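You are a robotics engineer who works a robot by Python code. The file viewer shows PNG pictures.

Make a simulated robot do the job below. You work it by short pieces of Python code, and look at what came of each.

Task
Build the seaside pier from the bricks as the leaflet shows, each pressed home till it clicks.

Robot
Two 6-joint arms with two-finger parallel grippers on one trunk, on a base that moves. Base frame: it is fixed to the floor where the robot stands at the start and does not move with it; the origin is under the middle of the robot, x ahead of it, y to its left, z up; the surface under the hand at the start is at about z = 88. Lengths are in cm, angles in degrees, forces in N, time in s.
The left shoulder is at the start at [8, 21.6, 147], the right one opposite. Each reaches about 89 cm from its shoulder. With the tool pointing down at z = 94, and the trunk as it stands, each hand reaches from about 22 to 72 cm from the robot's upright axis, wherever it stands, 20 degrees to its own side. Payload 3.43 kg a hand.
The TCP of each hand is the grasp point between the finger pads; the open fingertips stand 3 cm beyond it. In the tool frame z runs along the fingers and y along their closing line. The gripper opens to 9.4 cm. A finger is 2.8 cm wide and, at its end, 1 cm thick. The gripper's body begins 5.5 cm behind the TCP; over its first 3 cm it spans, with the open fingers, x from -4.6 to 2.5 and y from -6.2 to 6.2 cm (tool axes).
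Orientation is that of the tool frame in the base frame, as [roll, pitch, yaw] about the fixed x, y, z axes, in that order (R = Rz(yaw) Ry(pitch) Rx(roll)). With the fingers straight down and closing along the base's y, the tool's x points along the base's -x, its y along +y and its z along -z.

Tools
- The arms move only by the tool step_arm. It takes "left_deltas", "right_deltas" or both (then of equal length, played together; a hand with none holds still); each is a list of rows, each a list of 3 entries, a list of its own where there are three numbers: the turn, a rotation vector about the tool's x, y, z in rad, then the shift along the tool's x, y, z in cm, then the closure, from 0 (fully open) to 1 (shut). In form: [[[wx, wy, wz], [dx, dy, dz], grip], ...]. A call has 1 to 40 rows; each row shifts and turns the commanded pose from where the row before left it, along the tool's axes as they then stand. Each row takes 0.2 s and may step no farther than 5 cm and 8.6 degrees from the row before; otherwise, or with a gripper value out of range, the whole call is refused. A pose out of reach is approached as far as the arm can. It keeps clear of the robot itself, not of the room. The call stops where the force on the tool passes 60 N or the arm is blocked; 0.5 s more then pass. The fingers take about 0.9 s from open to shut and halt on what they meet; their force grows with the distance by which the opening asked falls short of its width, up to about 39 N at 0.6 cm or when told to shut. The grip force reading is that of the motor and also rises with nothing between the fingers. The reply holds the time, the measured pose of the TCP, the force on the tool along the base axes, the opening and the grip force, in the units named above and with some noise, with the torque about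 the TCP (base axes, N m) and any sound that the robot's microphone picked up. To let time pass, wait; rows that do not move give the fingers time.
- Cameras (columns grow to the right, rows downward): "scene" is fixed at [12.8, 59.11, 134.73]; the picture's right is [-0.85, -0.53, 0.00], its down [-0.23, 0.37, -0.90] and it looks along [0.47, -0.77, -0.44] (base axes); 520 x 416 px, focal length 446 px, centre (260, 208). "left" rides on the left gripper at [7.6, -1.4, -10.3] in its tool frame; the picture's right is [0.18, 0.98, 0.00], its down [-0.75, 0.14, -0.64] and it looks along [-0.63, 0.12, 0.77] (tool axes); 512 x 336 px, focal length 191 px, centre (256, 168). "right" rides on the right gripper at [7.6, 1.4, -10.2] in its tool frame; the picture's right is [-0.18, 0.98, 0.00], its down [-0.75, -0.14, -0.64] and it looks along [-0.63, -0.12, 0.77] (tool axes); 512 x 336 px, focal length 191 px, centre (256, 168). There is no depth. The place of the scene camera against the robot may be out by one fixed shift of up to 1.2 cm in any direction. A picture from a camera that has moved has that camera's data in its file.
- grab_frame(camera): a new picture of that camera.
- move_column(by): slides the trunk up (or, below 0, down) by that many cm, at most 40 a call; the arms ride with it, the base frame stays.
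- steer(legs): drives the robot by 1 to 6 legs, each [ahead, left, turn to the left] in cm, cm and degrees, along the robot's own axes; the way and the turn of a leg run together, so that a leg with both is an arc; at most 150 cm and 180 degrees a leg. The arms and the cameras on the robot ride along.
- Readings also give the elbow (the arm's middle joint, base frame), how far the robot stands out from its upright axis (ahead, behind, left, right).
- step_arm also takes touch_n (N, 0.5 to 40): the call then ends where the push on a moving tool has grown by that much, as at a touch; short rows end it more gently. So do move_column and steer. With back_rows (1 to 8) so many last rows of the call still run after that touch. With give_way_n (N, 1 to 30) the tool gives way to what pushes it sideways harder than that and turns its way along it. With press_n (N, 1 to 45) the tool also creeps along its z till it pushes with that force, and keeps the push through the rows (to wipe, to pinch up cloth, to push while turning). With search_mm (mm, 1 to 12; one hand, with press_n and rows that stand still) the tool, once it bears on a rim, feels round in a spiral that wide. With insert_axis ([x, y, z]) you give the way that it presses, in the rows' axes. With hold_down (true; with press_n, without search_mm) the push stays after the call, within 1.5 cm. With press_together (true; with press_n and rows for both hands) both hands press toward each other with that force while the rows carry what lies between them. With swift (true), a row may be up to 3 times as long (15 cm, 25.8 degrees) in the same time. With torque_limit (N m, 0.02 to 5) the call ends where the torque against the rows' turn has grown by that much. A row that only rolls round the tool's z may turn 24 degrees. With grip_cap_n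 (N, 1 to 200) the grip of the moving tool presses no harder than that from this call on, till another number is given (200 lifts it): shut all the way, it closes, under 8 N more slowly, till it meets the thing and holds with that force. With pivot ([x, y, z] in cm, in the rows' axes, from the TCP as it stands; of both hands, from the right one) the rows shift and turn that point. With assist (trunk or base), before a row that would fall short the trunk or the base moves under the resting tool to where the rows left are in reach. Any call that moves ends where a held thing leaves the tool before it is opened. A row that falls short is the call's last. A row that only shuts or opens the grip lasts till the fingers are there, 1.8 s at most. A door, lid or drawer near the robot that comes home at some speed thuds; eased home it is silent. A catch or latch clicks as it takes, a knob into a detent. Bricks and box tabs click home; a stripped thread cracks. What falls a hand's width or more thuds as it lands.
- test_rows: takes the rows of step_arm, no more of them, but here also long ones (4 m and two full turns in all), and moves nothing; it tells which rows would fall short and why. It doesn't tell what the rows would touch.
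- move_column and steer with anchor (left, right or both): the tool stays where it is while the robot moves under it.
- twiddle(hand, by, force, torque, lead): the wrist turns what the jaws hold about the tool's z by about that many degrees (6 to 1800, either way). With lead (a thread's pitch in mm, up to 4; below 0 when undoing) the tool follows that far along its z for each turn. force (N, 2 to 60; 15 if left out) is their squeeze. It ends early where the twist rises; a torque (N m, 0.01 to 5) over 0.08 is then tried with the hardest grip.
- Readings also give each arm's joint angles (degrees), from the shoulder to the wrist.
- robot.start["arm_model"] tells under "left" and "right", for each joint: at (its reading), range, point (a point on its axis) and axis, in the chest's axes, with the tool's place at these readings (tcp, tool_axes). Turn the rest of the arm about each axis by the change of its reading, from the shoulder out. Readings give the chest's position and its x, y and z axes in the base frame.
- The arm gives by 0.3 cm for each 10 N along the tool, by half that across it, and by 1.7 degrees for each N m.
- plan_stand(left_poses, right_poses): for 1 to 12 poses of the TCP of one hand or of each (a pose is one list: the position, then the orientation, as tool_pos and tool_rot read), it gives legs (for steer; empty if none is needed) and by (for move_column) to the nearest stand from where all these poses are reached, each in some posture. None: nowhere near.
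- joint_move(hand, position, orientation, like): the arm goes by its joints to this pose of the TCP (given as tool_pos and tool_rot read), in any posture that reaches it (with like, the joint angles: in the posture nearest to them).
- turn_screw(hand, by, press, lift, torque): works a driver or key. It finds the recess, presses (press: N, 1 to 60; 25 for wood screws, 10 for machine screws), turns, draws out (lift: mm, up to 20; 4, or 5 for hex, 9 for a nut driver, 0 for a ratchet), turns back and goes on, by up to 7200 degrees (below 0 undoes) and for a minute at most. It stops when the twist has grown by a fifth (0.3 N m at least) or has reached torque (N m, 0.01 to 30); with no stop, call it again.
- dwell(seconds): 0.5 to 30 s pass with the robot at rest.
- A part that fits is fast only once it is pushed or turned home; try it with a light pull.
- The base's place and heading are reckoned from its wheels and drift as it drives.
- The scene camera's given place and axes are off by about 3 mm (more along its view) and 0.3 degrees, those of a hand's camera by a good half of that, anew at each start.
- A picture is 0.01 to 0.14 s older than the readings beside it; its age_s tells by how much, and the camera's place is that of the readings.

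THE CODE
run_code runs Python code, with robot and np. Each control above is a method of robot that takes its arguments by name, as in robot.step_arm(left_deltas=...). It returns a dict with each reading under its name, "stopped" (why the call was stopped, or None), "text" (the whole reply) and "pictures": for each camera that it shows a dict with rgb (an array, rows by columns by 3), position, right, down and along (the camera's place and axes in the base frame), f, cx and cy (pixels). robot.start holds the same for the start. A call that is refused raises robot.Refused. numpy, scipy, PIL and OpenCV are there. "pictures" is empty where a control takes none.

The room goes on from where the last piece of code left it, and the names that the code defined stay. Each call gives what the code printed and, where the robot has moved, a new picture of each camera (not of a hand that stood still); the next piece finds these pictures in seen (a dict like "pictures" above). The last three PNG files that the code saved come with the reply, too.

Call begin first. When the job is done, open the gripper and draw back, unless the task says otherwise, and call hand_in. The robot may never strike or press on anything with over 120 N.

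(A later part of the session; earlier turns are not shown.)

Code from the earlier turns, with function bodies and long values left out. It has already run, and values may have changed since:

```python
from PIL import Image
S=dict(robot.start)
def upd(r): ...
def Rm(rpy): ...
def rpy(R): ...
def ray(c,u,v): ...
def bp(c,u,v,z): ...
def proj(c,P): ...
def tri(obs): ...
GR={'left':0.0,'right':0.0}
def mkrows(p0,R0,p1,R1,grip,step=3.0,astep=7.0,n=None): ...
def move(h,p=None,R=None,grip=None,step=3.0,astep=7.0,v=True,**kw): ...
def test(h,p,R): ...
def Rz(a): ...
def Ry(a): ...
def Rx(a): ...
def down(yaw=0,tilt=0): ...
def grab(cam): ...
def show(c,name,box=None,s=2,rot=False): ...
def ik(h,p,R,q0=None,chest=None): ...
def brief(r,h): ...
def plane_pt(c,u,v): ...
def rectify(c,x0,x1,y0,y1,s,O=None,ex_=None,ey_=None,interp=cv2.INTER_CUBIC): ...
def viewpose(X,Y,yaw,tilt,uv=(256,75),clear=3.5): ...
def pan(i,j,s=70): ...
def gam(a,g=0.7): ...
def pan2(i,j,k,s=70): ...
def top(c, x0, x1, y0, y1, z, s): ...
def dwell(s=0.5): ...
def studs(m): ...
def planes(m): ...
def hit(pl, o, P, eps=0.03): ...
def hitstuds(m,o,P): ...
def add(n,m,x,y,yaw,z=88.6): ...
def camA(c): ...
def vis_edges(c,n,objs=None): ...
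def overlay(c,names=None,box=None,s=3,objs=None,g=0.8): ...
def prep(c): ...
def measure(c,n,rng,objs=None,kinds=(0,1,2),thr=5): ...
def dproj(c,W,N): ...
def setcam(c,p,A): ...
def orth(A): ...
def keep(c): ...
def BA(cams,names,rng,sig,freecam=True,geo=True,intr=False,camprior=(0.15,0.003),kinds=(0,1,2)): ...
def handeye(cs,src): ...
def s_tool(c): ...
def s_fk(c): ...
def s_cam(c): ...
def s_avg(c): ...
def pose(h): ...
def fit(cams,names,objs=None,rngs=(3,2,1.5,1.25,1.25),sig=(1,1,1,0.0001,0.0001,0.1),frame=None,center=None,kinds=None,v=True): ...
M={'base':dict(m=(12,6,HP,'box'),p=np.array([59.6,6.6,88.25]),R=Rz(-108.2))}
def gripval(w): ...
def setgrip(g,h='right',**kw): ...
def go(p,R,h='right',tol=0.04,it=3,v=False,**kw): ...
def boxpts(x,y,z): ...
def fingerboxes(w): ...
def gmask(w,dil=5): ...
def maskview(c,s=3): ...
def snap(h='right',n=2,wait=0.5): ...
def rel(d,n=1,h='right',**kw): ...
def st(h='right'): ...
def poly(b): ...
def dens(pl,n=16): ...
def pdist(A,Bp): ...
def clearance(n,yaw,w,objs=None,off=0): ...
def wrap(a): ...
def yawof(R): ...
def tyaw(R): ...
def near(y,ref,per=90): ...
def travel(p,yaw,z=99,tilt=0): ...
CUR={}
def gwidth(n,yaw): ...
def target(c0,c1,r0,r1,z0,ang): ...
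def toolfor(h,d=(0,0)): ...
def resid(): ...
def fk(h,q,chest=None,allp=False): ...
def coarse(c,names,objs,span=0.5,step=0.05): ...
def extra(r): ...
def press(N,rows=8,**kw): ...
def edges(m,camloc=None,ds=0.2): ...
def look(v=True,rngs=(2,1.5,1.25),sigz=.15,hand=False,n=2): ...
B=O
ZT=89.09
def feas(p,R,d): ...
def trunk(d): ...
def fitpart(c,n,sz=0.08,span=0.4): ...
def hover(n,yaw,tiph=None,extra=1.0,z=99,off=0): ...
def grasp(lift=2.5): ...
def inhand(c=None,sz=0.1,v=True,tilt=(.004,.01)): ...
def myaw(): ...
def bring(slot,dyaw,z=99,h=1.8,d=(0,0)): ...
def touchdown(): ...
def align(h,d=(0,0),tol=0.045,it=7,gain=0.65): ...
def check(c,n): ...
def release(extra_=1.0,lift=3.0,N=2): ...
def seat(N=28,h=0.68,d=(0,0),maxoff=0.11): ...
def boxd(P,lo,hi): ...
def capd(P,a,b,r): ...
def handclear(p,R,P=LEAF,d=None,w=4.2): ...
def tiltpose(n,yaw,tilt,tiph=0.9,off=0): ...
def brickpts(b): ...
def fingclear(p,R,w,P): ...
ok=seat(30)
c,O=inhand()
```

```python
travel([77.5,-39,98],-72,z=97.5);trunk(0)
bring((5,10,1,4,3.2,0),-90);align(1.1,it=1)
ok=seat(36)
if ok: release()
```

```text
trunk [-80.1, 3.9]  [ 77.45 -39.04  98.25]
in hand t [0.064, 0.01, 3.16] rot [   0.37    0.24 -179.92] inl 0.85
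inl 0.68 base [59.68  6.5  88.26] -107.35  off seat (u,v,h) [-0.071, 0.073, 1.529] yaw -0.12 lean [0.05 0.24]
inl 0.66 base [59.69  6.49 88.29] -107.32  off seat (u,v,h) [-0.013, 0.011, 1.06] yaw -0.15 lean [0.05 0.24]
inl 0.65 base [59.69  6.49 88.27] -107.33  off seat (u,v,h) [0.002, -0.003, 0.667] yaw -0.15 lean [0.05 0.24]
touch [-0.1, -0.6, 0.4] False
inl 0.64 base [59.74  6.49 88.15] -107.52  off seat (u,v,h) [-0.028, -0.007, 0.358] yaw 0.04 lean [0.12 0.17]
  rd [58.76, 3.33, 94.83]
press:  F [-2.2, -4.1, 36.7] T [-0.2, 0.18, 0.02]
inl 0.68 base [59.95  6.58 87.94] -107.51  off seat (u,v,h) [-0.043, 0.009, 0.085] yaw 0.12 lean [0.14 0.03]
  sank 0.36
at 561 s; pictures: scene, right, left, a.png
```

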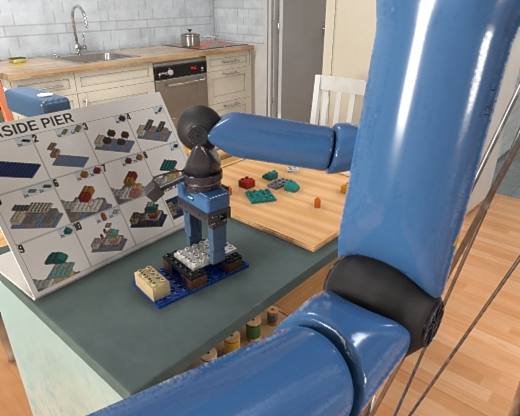

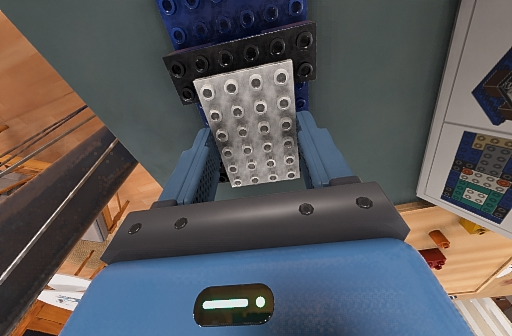

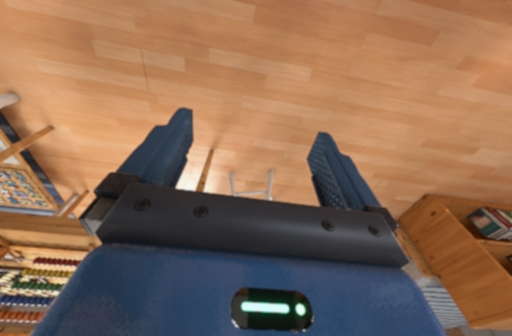

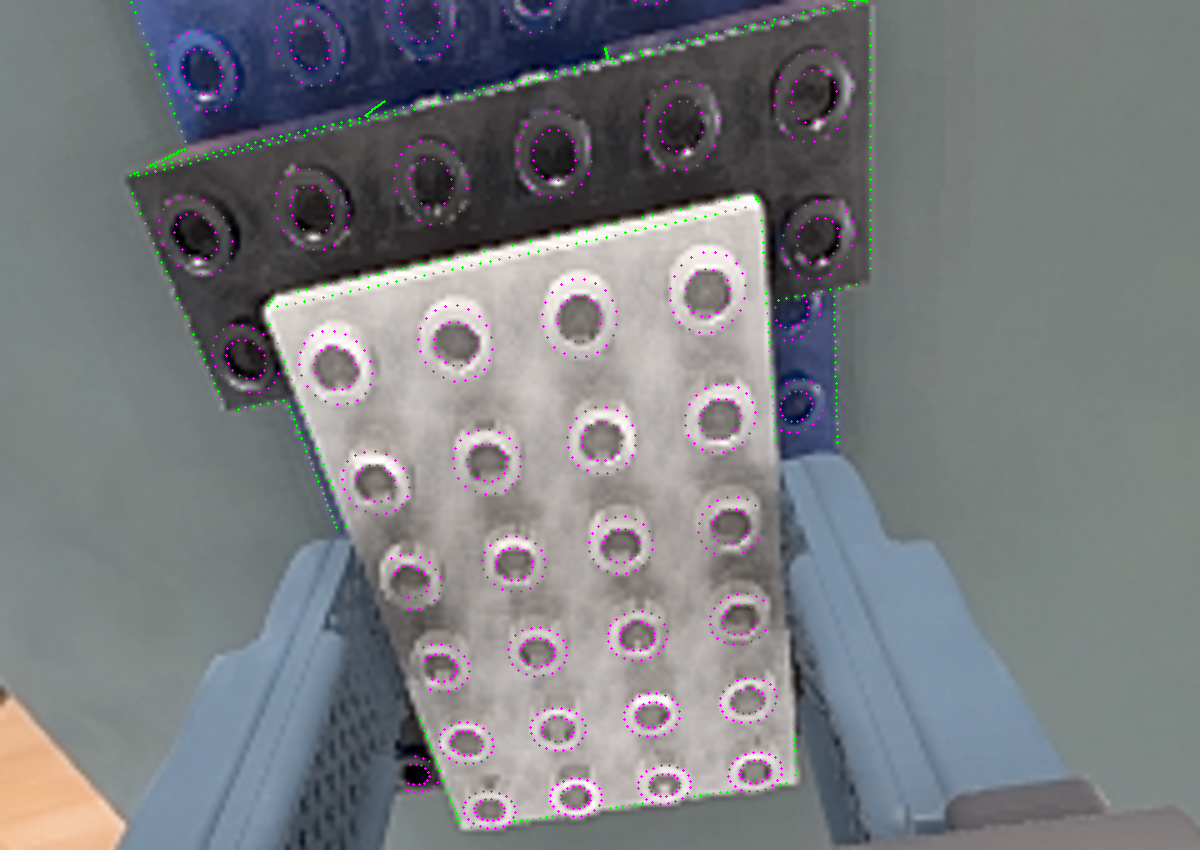

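```python
r=press(45,rows=10);c,O=look(hand=True);resid();st()
```

```text
press: heard: click F [-4.3, -6.7, 42.3] T [-0.08, 0.15, 0.04]
in hand t [0.056, 0.009, 3.082] rot [   0.43    0.84 -179.94] inl 0.85
inl 0.67 base [60.    6.56 87.84] -107.51  off seat (u,v,h) [-0.034, 0.009, 0.023] yaw 0.10 lean [-0.25  0.04]
fk [59.0, 3.466, 94.14] rd [58.67, 3.41, 94.29] rot [179.61  -0.61  72.54] F [-4.6, -6.4, 42.5] T [-0.04, 0.16, 0.03] w 6.28 38.4
at 564 s; pictures: scene
```

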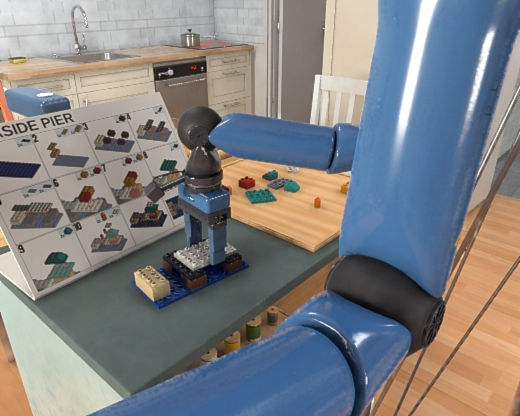

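```python
release()
travel([58,-15,99],-60)
c=hover('gray',-10,tiph=0.15,extra=0.8);fitpart(c,'teal');fitpart(c,'sl1');print(clearance('gray',CUR['yaw'],7.2))
```

```text
press:  F [0.2, 0.4, 2.5] T [0.09, -0.22, -0.04]
inl 0.68 base [59.69  6.44 88.08] -107.65
fit ['white46'] d [-0.05  0.    0.07] [0.   0.   0.04] n 800 med 0.18 inl 0.83
gray [ 66.02 -37.4   89.06] yaw 80.1 inl 0.85
 tool yaw -9.9 w 6.4 clear (0.52, 'teal')
teal [ 66.02 -27.76  89.04] yaw 47.9 inl 0.93
sl1 [ 61.58 -36.22  89.09] yaw -176.1 inl 0.74
(0.48, 'teal')
at 576 s; pictures: scene, right, left, c.png, a.png
```

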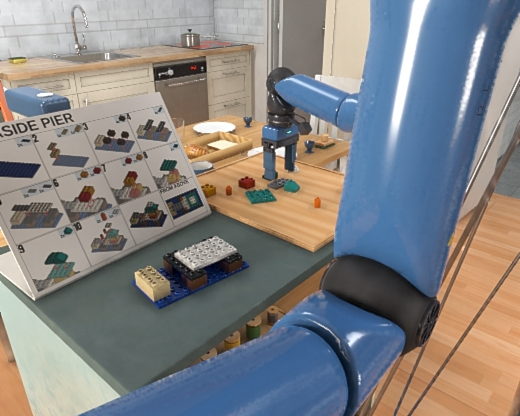

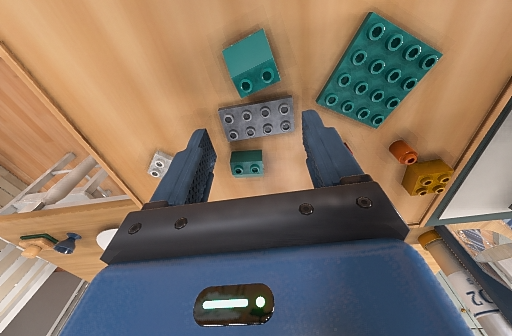

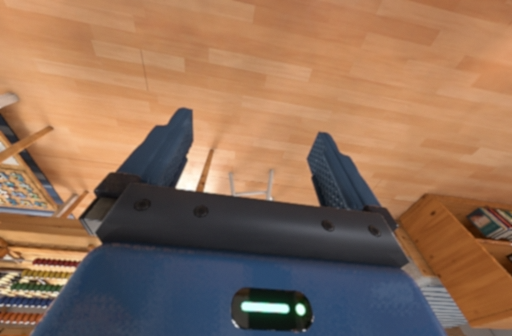

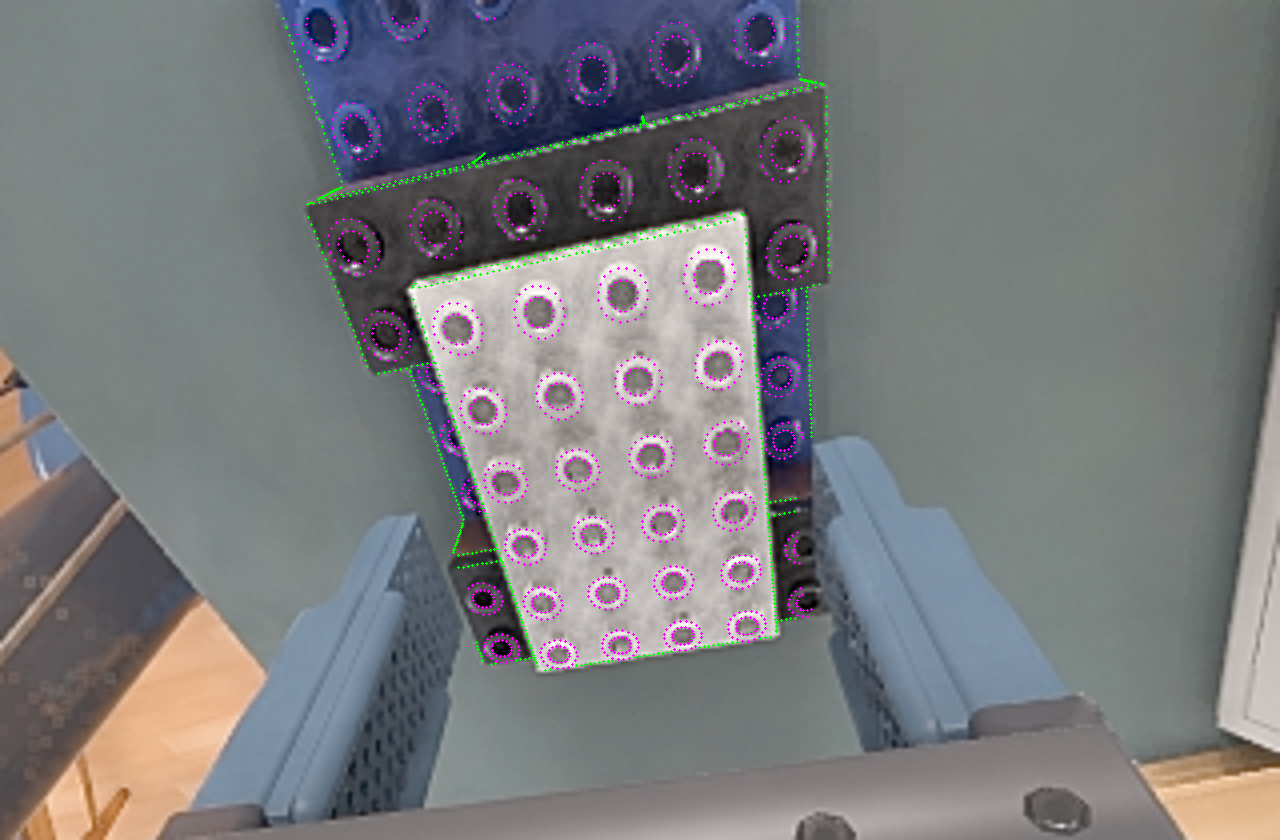

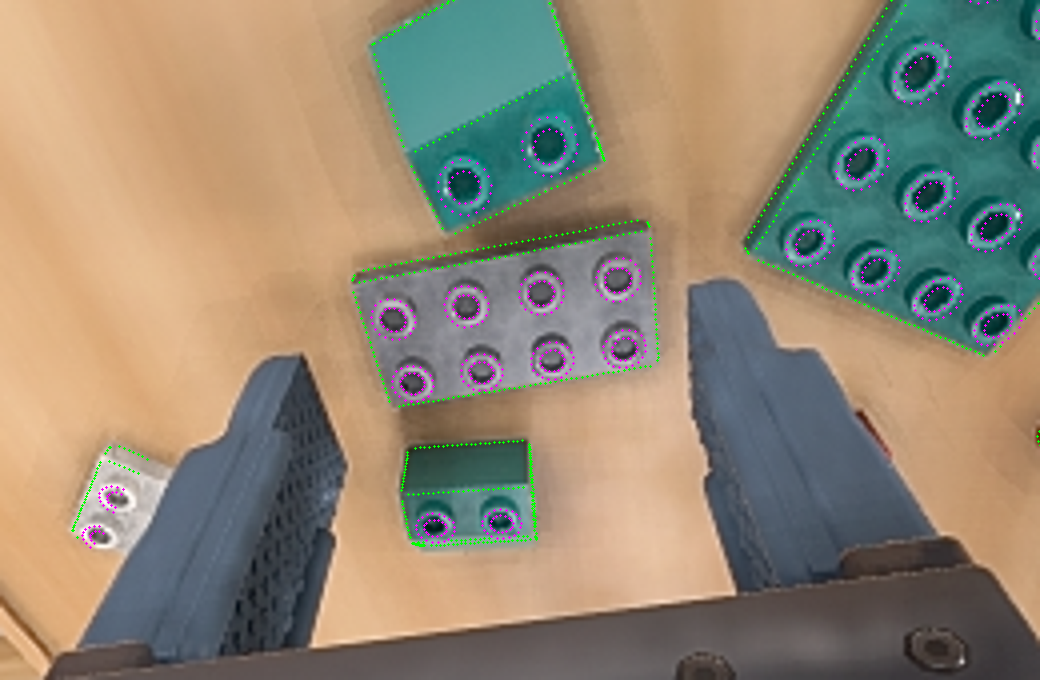

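```python
def setdown(xy,yaw,z=96):
    R=down(yaw);travel(np.r_[xy,ZT+.6]-R@CUR['t'],yaw,z)
    r=rel([0,0,-1.0],10,touch_n=2.5);print('touch' if r['stopped'] else 'no touch');dwell();p,R=pose('right')
    setgrip(gripval(CUR['w']+1.0));dwell();n=CUR['n']
    B[n]=dict(m=CUR['m'],p=np.r_[(p+R@CUR['t'])[:2],ZT],R=Rz(yawof(R@CUR['Rr'])));CUR['t']=None;rel([0,0,3],3)
grasp(lift=3.2)
assert CUR['q']>.55 and 6.0<S['right_width']<6.4
setdown([57.5,-44.5],-10)
c=hover('gray',80,tiph=0.15,z=96);grasp()
```

```text
gray [ 66.   -37.34  89.02] yaw 80.2 inl 0.84
grasp err [ 0.02  0.02 -0.03] [-0.04 -0.11 -0.16] [-0.4, -0.1, -0.1]
t0 [0.03 0.   3.12] w 6.26 39.1 F [0.3, -1.0, 1.2] 
in hand t [-0.118, 0.011, 3.114] rot [-0.05 -0.04 89.79] inl 0.79
touch
gray [ 57.51 -44.49  89.06] yaw 79.6 inl 0.92
 tool yaw 79.6 w 3.2 clear (4.5, 'ye1')
gray [ 57.48 -44.5   89.03] yaw 79.6 inl 0.93
grasp err [ 0.07 -0.04  0.1 ] [ 0.16 -0.12  0.05] [-0.4, 0.7, -0.2]
t0 [-0.01  0.    3.25] w 3.07 38.9 F [0.9, -0.3, -0.6] 
in hand t [-0.06, 0.022, 3.204] rot [ 0.09  0.02 -0.23] inl 0.89
at 606 s; pictures: scene, right, a.png, b.png
```

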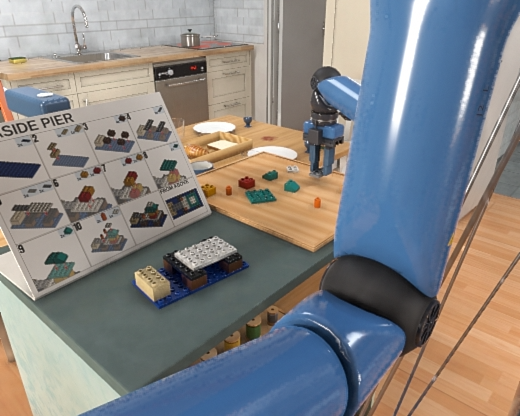

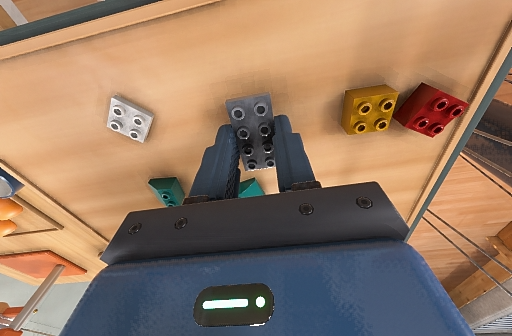

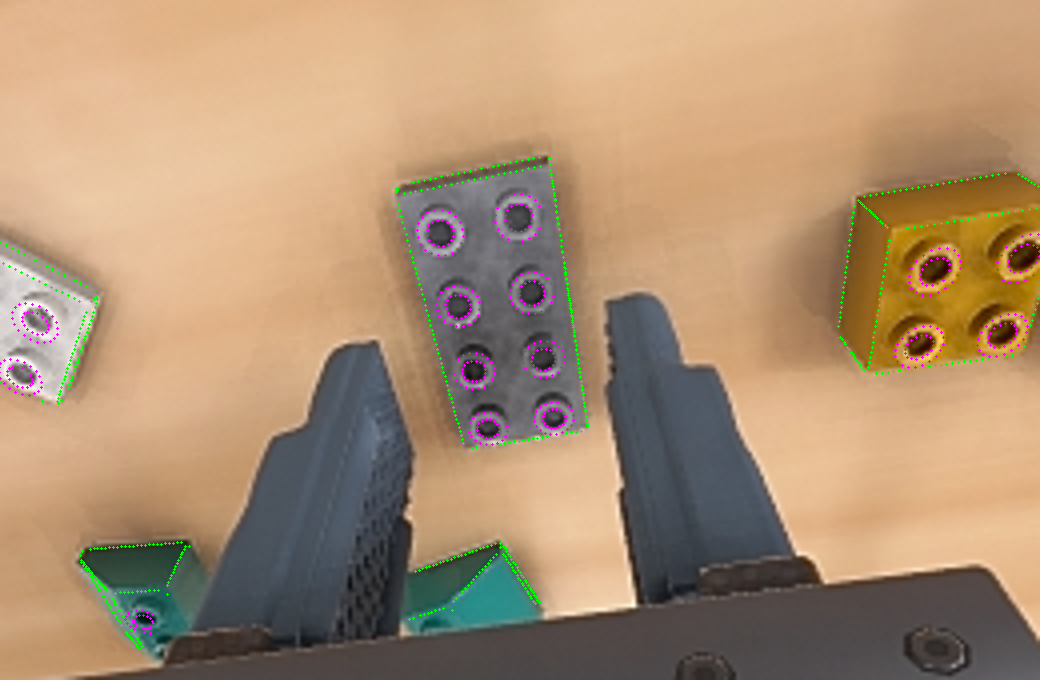

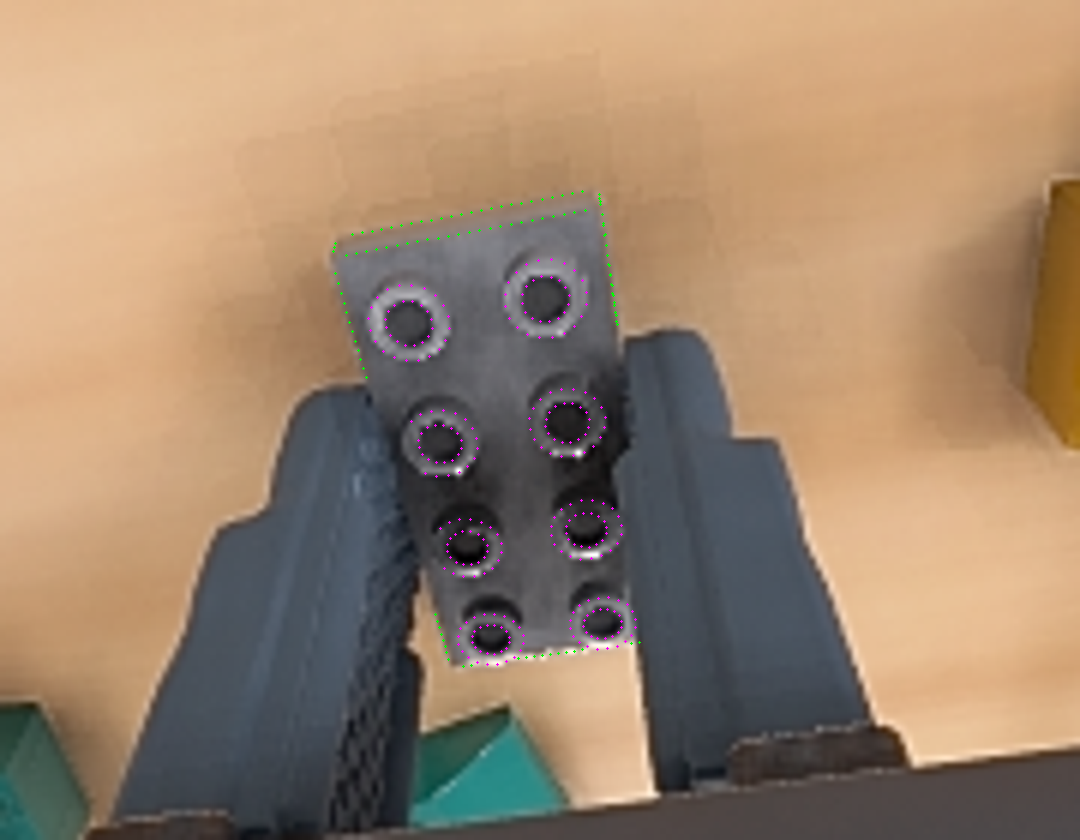

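```python
bring((1,4,2,3,3.2,0),90,h=2.0);align(1.35,d=(-.05,0),it=1);align(0.9,d=(-.06,0),tol=0.045)
def touchdown(dist=0.8):
    r=rel([0,0,-dist],int(dist*15),touch_n=3);print('touch' if r['stopped'] else 'NO TOUCH',S['right_wrist_force'],'heard' in r['text'] and extra(r));c,O=look();e,a,tl=resid();print('  rd',S['right_tool_pos']);return e
e=touchdown(1.0)
```

```text
in hand t [-0.061, 0.024, 3.197] rot [ 0.11 -0.04 -0.1 ] inl 0.93
inl 0.81 base [59.63  6.52 88.15] -107.48  off seat (u,v,h) [-0.003, 0.06, 1.988] yaw 0.12 lean [0.17 0.12]
inl 0.79 base [59.62  6.51 88.16] -107.51  off seat (u,v,h) [-0.114, 0.017, 1.283] yaw 0.14 lean [0.17 0.12]
inl 0.79 base [59.63  6.51 88.14] -107.51  off seat (u,v,h) [-0.146, 0.035, 0.898] yaw 0.14 lean [0.17 0.12]
inl 0.78 base [59.64  6.52 88.14] -107.50  off seat (u,v,h) [-0.143, 0.032, 0.899] yaw 0.13 lean [0.17 0.12]
inl 0.78 base [59.62  6.51 88.17] -107.58  off seat (u,v,h) [-0.017, 0.054, 0.848] yaw 0.11 lean [0.17 0.12]
inl 0.78 base [59.62  6.51 88.17] -107.60  off seat (u,v,h) [-0.02, 0.055, 0.854] yaw 0.13 lean [0.17 0.12]
inl 0.81 base [59.64  6.51 88.17] -107.61  off seat (u,v,h) [-0.103, -0.009, 0.829] yaw 0.14 lean [0.17 0.12]
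touch [1.2, -0.5, 0.7] False
inl 0.78 base [59.62  6.55 88.17] -107.48  off seat (u,v,h) [-0.125, -0.051, 0.419] yaw 0.19 lean [-0.02  0.01]
  rd [60.91, 11.2, 94.9]
at 623 s; pictures: scene, right, a.png
```

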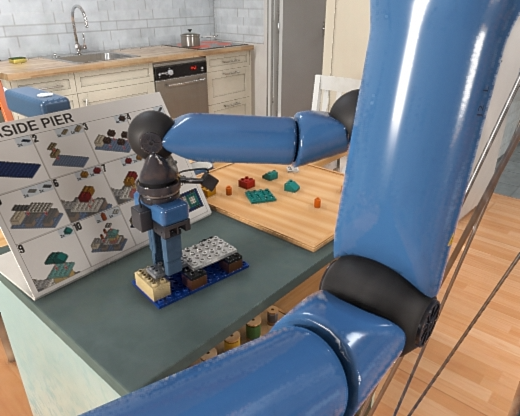

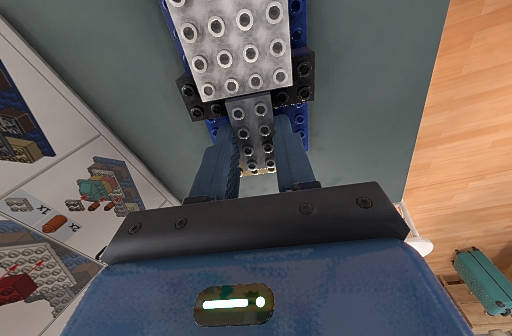

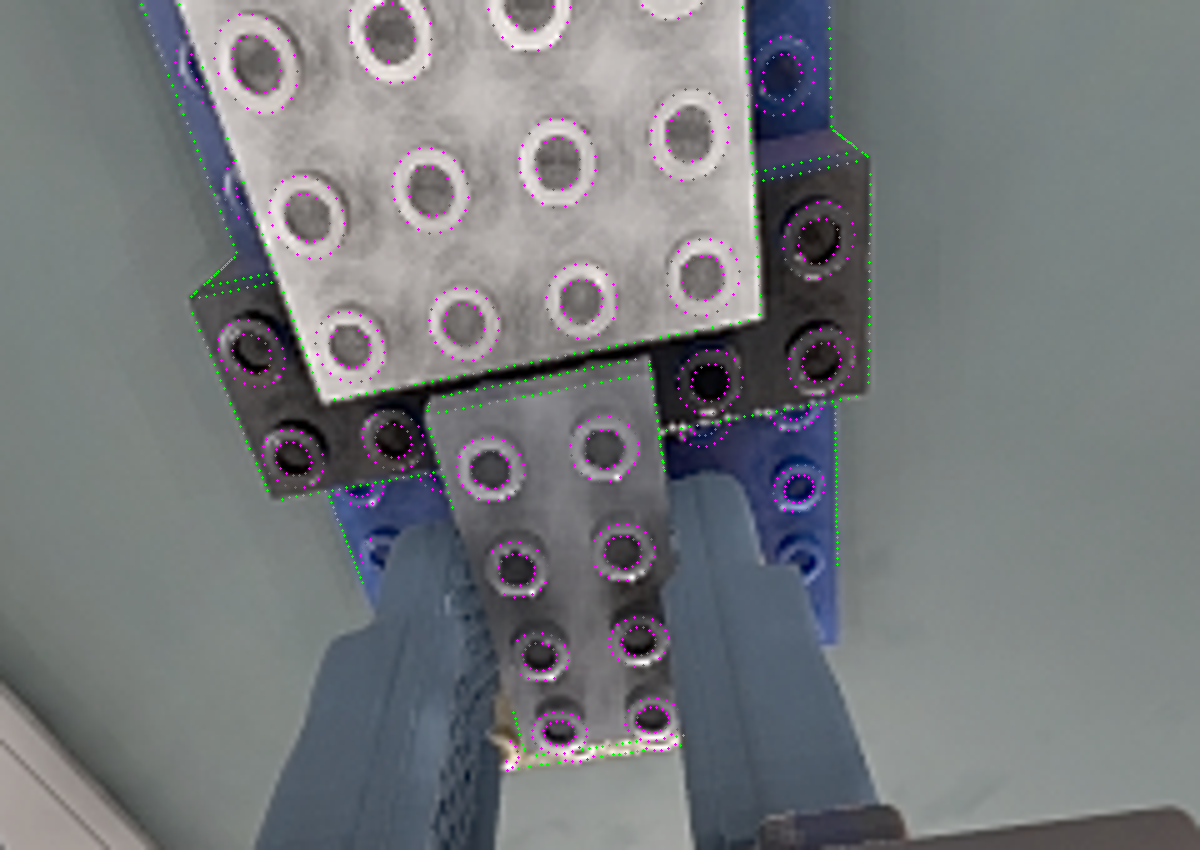

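```python
def nudge(tol=0.075,it=5,d=(0,0)):
    e,a,tl=resid()
    for i in range(it):
        if np.linalg.norm(e[:2]-d)<tol: break
        dv=M['base']['R']@np.r_[-(e[:2]-d)*0.8,0]
        if i==0: dv[2]=0.1
        r=rel(dv,1);c,O=look();e,a,tl=resid()
    return touchdown(0.5)
def finish(N):
    z0=S['right_tool_pos'][2];r=press(N,rows=10);c,O=look();e,a,tl=resid();print('  sank %.2f'%(z0-S['right_tool_pos'][2]));return 'click' in r['text']
e=nudge()
if np.linalg.norm(e[:2])<.11:
    ok=finish(26)
    if ok: release()
```

```text
off seat (u,v,h) [-0.125, -0.051, 0.419] yaw 0.19 lean [-0.02  0.01]
inl 0.80 base [59.65  6.5  88.16] -107.55  off seat (u,v,h) [-0.025, 0.022, 0.56] yaw 0.16 lean [-0.02  0.01]
touch [0.6, 0.1, 0.8] False
inl 0.79 base [59.69  6.51 88.18] -107.35  off seat (u,v,h) [0.01, -0.008, 0.337] yaw -0.04 lean [ 0.06 -0.05]
  rd [61.05, 11.04, 94.78]
press: heard: click F [-4.2, -5.4, 25.8] T [-0.09, 0.22, 0.0]
inl 0.79 base [59.87  6.65 88.01] -107.30  off seat (u,v,h) [0.006, -0.002, -0.006] yaw -0.08 lean [-0.02  0.01]
  sank 0.26
press:  F [-0.6, 0.1, 0.8] T [0.11, -0.08, -0.01]
inl 0.81 base [59.58  6.5  88.08] -107.19
fit ['gray'] d [ 0.02 -0.    0.03] [-0.12 -0.07 -0.05] n 275 med 0.14 inl 0.92
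at 633 s; pictures: scene, right, c.png
```

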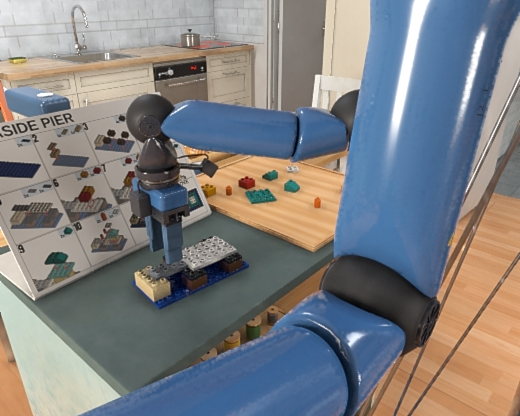

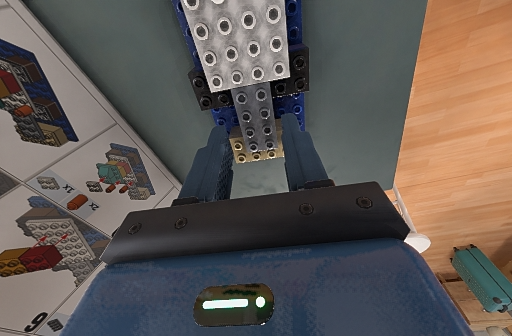

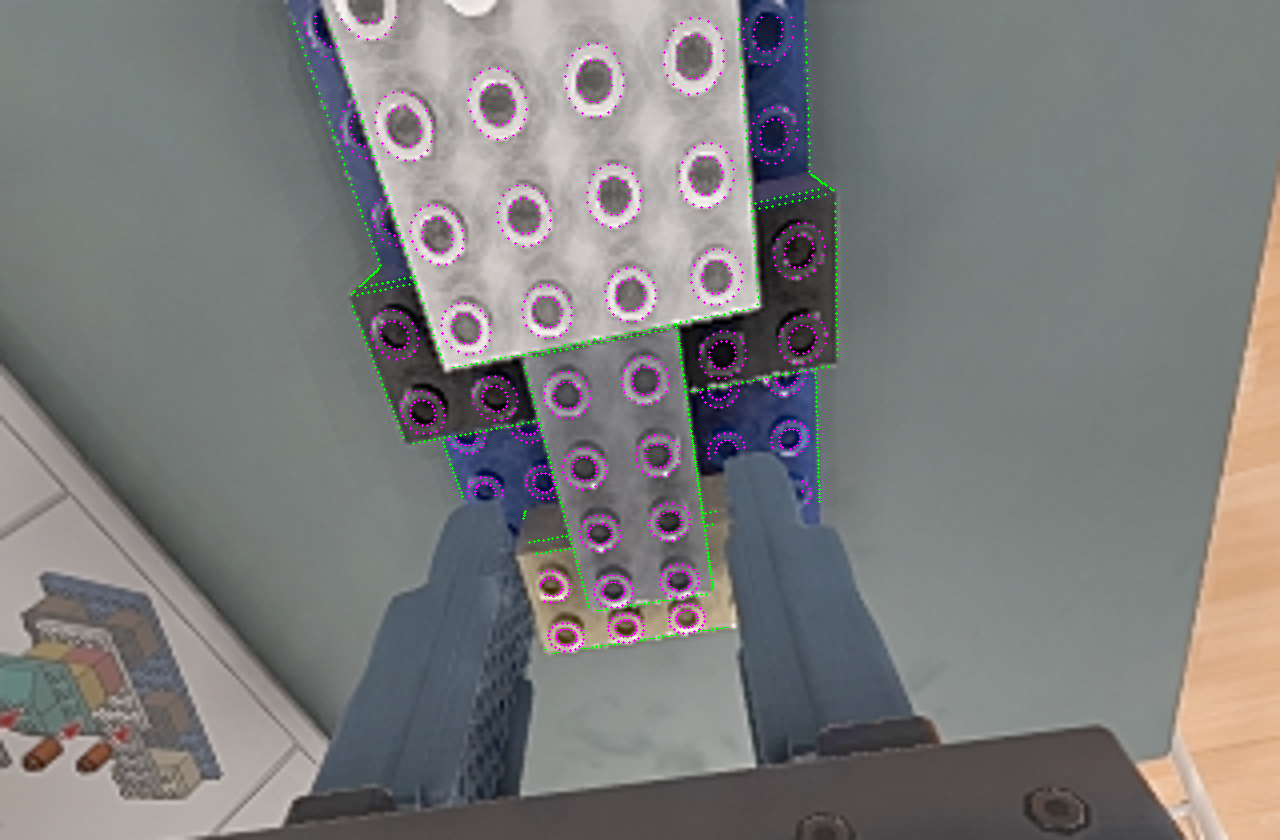

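```python
def seat(N=25,h=0.68,d=(0,0),maxoff=0.10):
    align(h,d,it=4);e=touchdown()
    for k in range(3):
        if np.linalg.norm(e[:2])<maxoff: break
        e=nudge()
    if np.linalg.norm(e[:2])>=maxoff or e[2]>.55: print('not ready');return False
    return finish(N)
c=hover('ye1',-12);grasp()
assert CUR['q']>.55 and 2.9<S['right_width']<3.2
bring((8,9,3,4,3.84,0),0);align(1.1,it=1)
ok=seat(25)
if ok: release()
```

```text
ye1 [ 48.44 -42.39  89.09] yaw -12.3 inl 0.88
 tool yaw -12.3 w 3.2 clear (1.49, 're1')
ye1 [ 48.41 -42.41  89.06] yaw -12.3 inl 0.83
grasp err [-0.02  0.09 -0.07] [-0.24  0.16 -0.08] [0.4, -0.2, 0.0]
t0 [-0.05  0.    3.63] w 3.05 38.9 F [0.3, 0.4, 0.3] 
in hand t [-0.133, 0.014, 3.63] rot [ 0.28 -0.2  -0.52] inl 0.81
in hand t [-0.148, 0.02, 3.627] rot [ 0.28 -0.27 -0.35] inl 0.77
inl 0.76 base [59.71  6.53 88.12] -107.30  off seat (u,v,h) [0.137, 0.113, 1.738] yaw 0.22 lean [ 0.15 -0.42]
inl 0.76 base [59.65  6.49 88.08] -107.28  off seat (u,v,h) [-0.011, 0.034, 1.094] yaw 0.21 lean [ 0.07 -0.35]
inl 0.76 base [59.72  6.53 88.14] -107.30  off seat (u,v,h) [-0.064, 0.083, 0.669] yaw 0.23 lean [ 0.15 -0.42]
inl 0.76 base [59.72  6.53 88.14] -107.30  off seat (u,v,h) [-0.066, 0.085, 0.667] yaw 0.23 lean [ 0.15 -0.42]
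inl 0.77 base [59.72  6.53 88.14] -107.31  off seat (u,v,h) [-0.066, 0.086, 0.668] yaw 0.24 lean [ 0.15 -0.42]
inl 0.74 base [59.65  6.49 88.08] -107.29  off seat (u,v,h) [-0.005, 0.03, 0.739] yaw 0.22 lean [ 0.08 -0.35]
touch [0.3, -0.5, 1.7] False
inl 0.75 base [59.61  6.66 88.04] -107.00  off seat (u,v,h) [-0.001, 0.014, 0.352] yaw -0.07 lean [ 0.   -0.28]
  rd [59.65, 1.73, 95.82]
press: heard: click F [-1.7, -3.9, 23.4] T [-0.1, 0.27, 0.04]
inl 0.75 base [59.86  6.76 87.98] -106.96  off seat (u,v,h) [-0.003, 0.016, 0.013] yaw -0.09 lean [ 0.07 -0.21]
  sank 0.24
press:  F [-0.1, -0.6, 2.2] T [0.02, -0.02, -0.04]
inl 0.75 base [59.73  6.66 88.16] -106.99
fit ['ye1'] d [-0.02 -0.07  0.14] [0.05 0.   0.02] n 136 med 0.16 inl 0.76
at 670 s; pictures: scene, right, b.png, a.png, c.png
```

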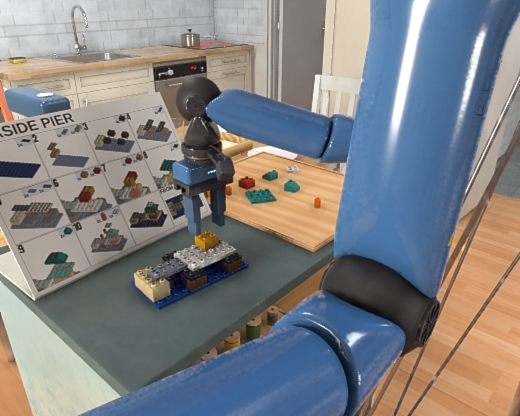

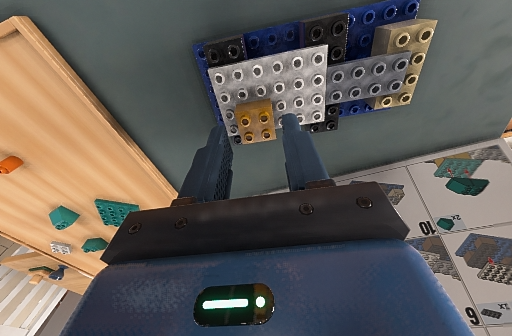

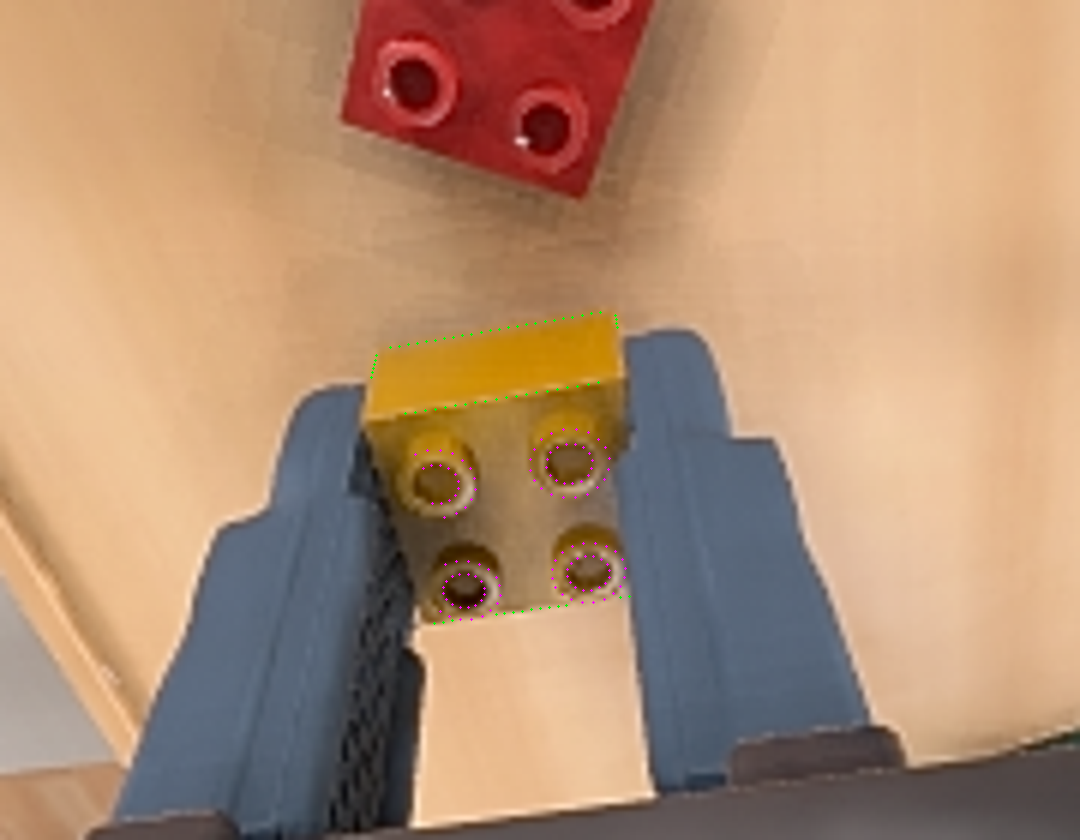

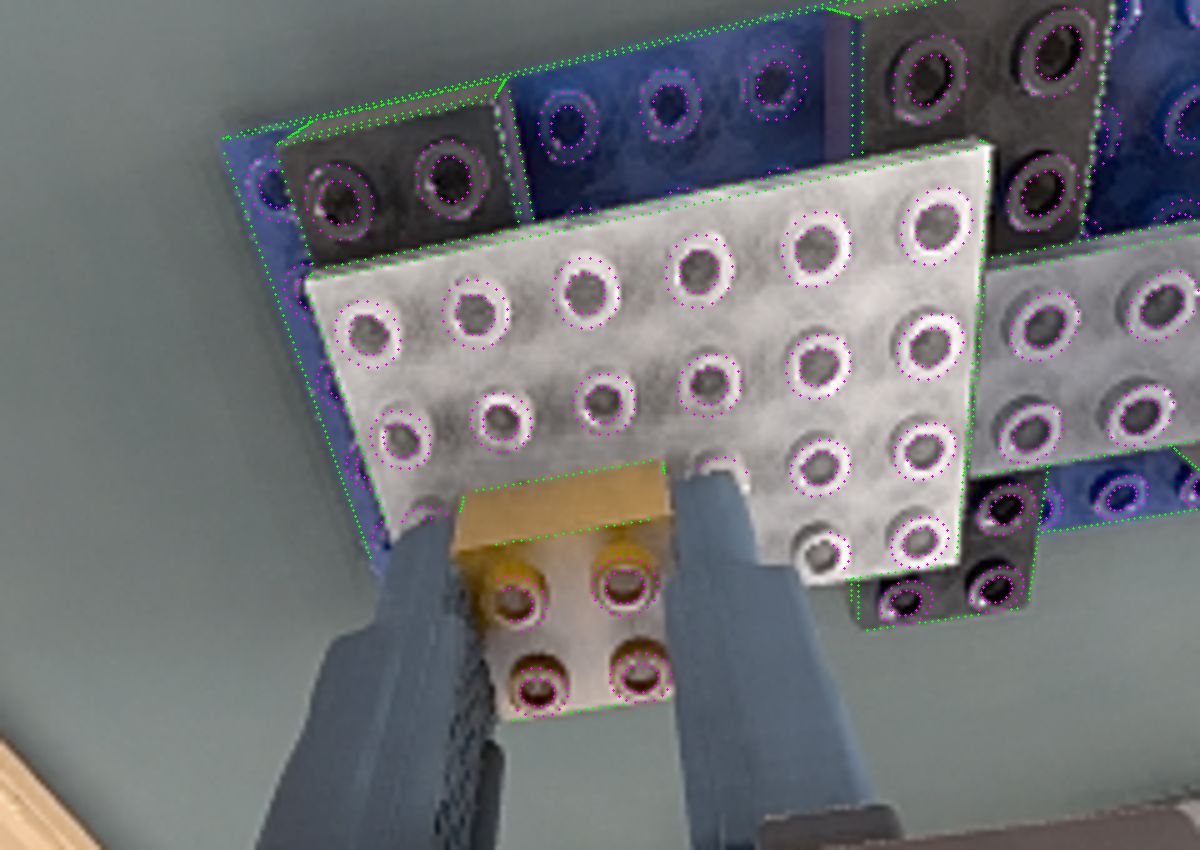

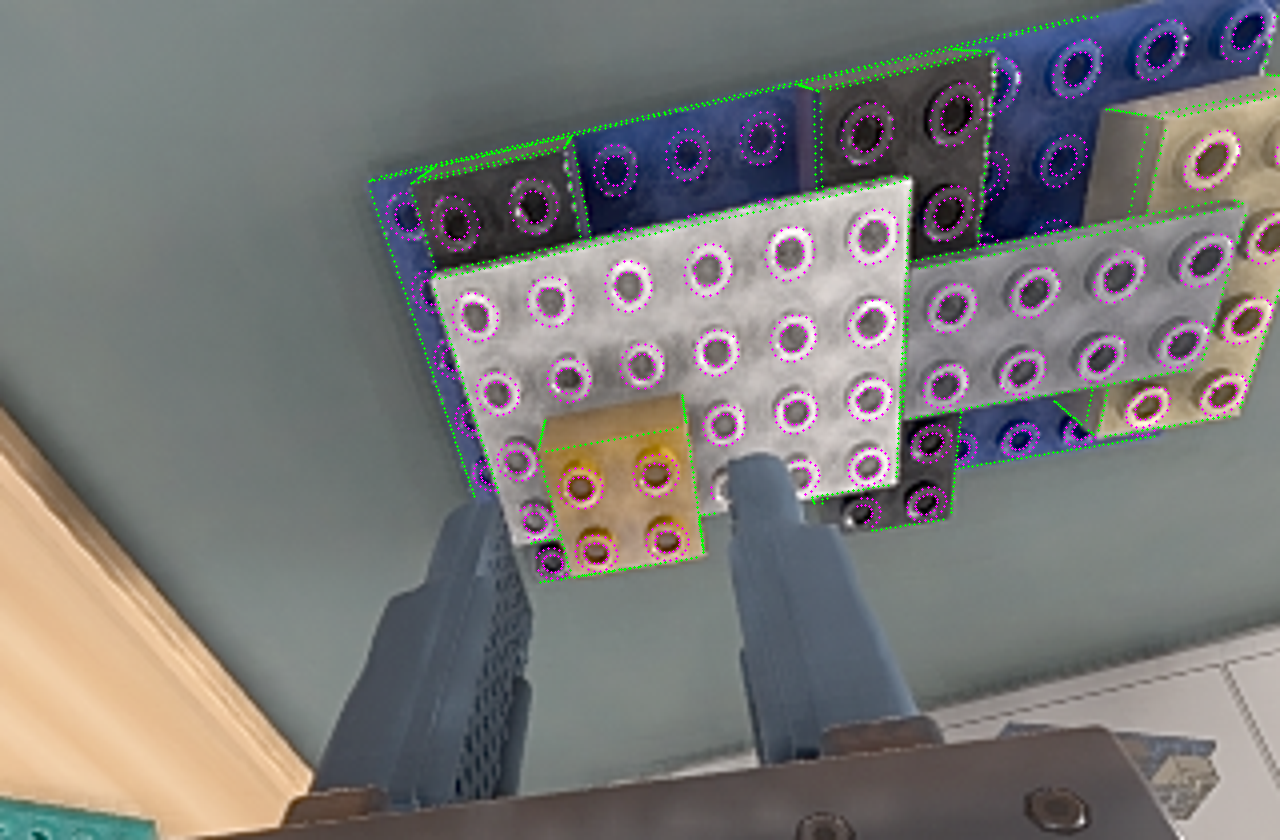

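```python
c=hover('re1',49);grasp()
assert CUR['q']>.55 and 2.9<S['right_width']<3.2
bring((8,9,1,2,3.84,0),0,z=100,h=2.9,d=(0,-.45));align(2.7,d=(0,-.4),it=1);align(1.15,d=(0,-.3),it=1)
ok=seat(25,d=(0,-.04))
if ok: release()
```

```text
re1 [ 43.67 -40.59  89.08] yaw -40.7 inl 0.82
 tool yaw 49.3 w 3.2 clear (-0.17, 'rim')
re1 [ 43.78 -40.57  89.09] yaw -40.8 inl 0.88
grasp err [ 0.02  0.1  -0.03] [-0.13 -0.17  0.13] [0.0, 0.1, -0.4]
t0 [0.09 0.   3.67] w 3.04 38.7 F [0.0, 0.2, 1.1] 
in hand t [0.112, 0.041, 3.687] rot [  0.03   0.22 -89.8 ] inl 0.76
in hand t [0.07, 0.019, 3.705] rot [  0.05   0.23 -90.03] inl 0.73
inl 0.80 base [59.64  6.68 88.14] -106.94  off seat (u,v,h) [0.011, -0.174, 3.026] yaw -0.10 lean [ 0.16 -0.13]
inl 0.79 base [59.67  6.66 88.11] -107.04  off seat (u,v,h) [0.009, -0.304, 2.798] yaw -0.10 lean [ 0.17 -0.13]
inl 0.81 base [59.71  6.68 88.17] -107.03  off seat (u,v,h) [0.023, -0.321, 1.036] yaw -0.10 lean [ 0.24 -0.19]
inl 0.80 base [59.63  6.7  88.1 ] -106.91  off seat (u,v,h) [0.049, -0.081, 0.686] yaw -0.12 lean [ 0.16 -0.13]
touch [-1.1, 0.2, 1.0] False
inl 0.81 base [59.71  6.66 88.12] -107.01  off seat (u,v,h) [0.043, -0.105, 0.444] yaw -0.14 lean [ 0.1  -0.21]
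  rd [56.67, 2.49, 95.97]
  off seat (u,v,h) [0.043, -0.105, 0.444] yaw -0.14 lean [ 0.1  -0.21]
inl 0.81 base [59.64  6.7  88.12] -106.90  off seat (u,v,h) [0.048, 0.013, 0.578] yaw -0.12 lean [ 0.16 -0.13]
touch [-0.2, 0.6, -1.2] False
inl 0.81 base [59.63  6.54 88.06] -107.05  off seat (u,v,h) [0.004, 0.003, 0.393] yaw -0.08 lean [ 0.09 -0.07]
  rd [56.78, 2.44, 96.05]
press: heard: click F [-2.9, -3.6, 23.5] T [-0.27, 0.05, 0.11]
inl 0.79 base [59.92  6.62 87.96] -107.19  off seat (u,v,h) [-0.006, 0.001, 0.044] yaw -0.34 lean [-0.07  0.06]
  sank 0.42
press:  F [0.7, 0.6, 3.3] T [-0.11, -0.17, 0.06]
inl 0.80 base [59.69  6.61 88.12] -107.24
fit ['re1'] d [-0.01 -0.01  0.02] [ 0.01 -0.06 -0.42] n 137 med 0.2 inl 0.82
at 706 s; pictures: scene, right, b.png, a.png, c.png
```

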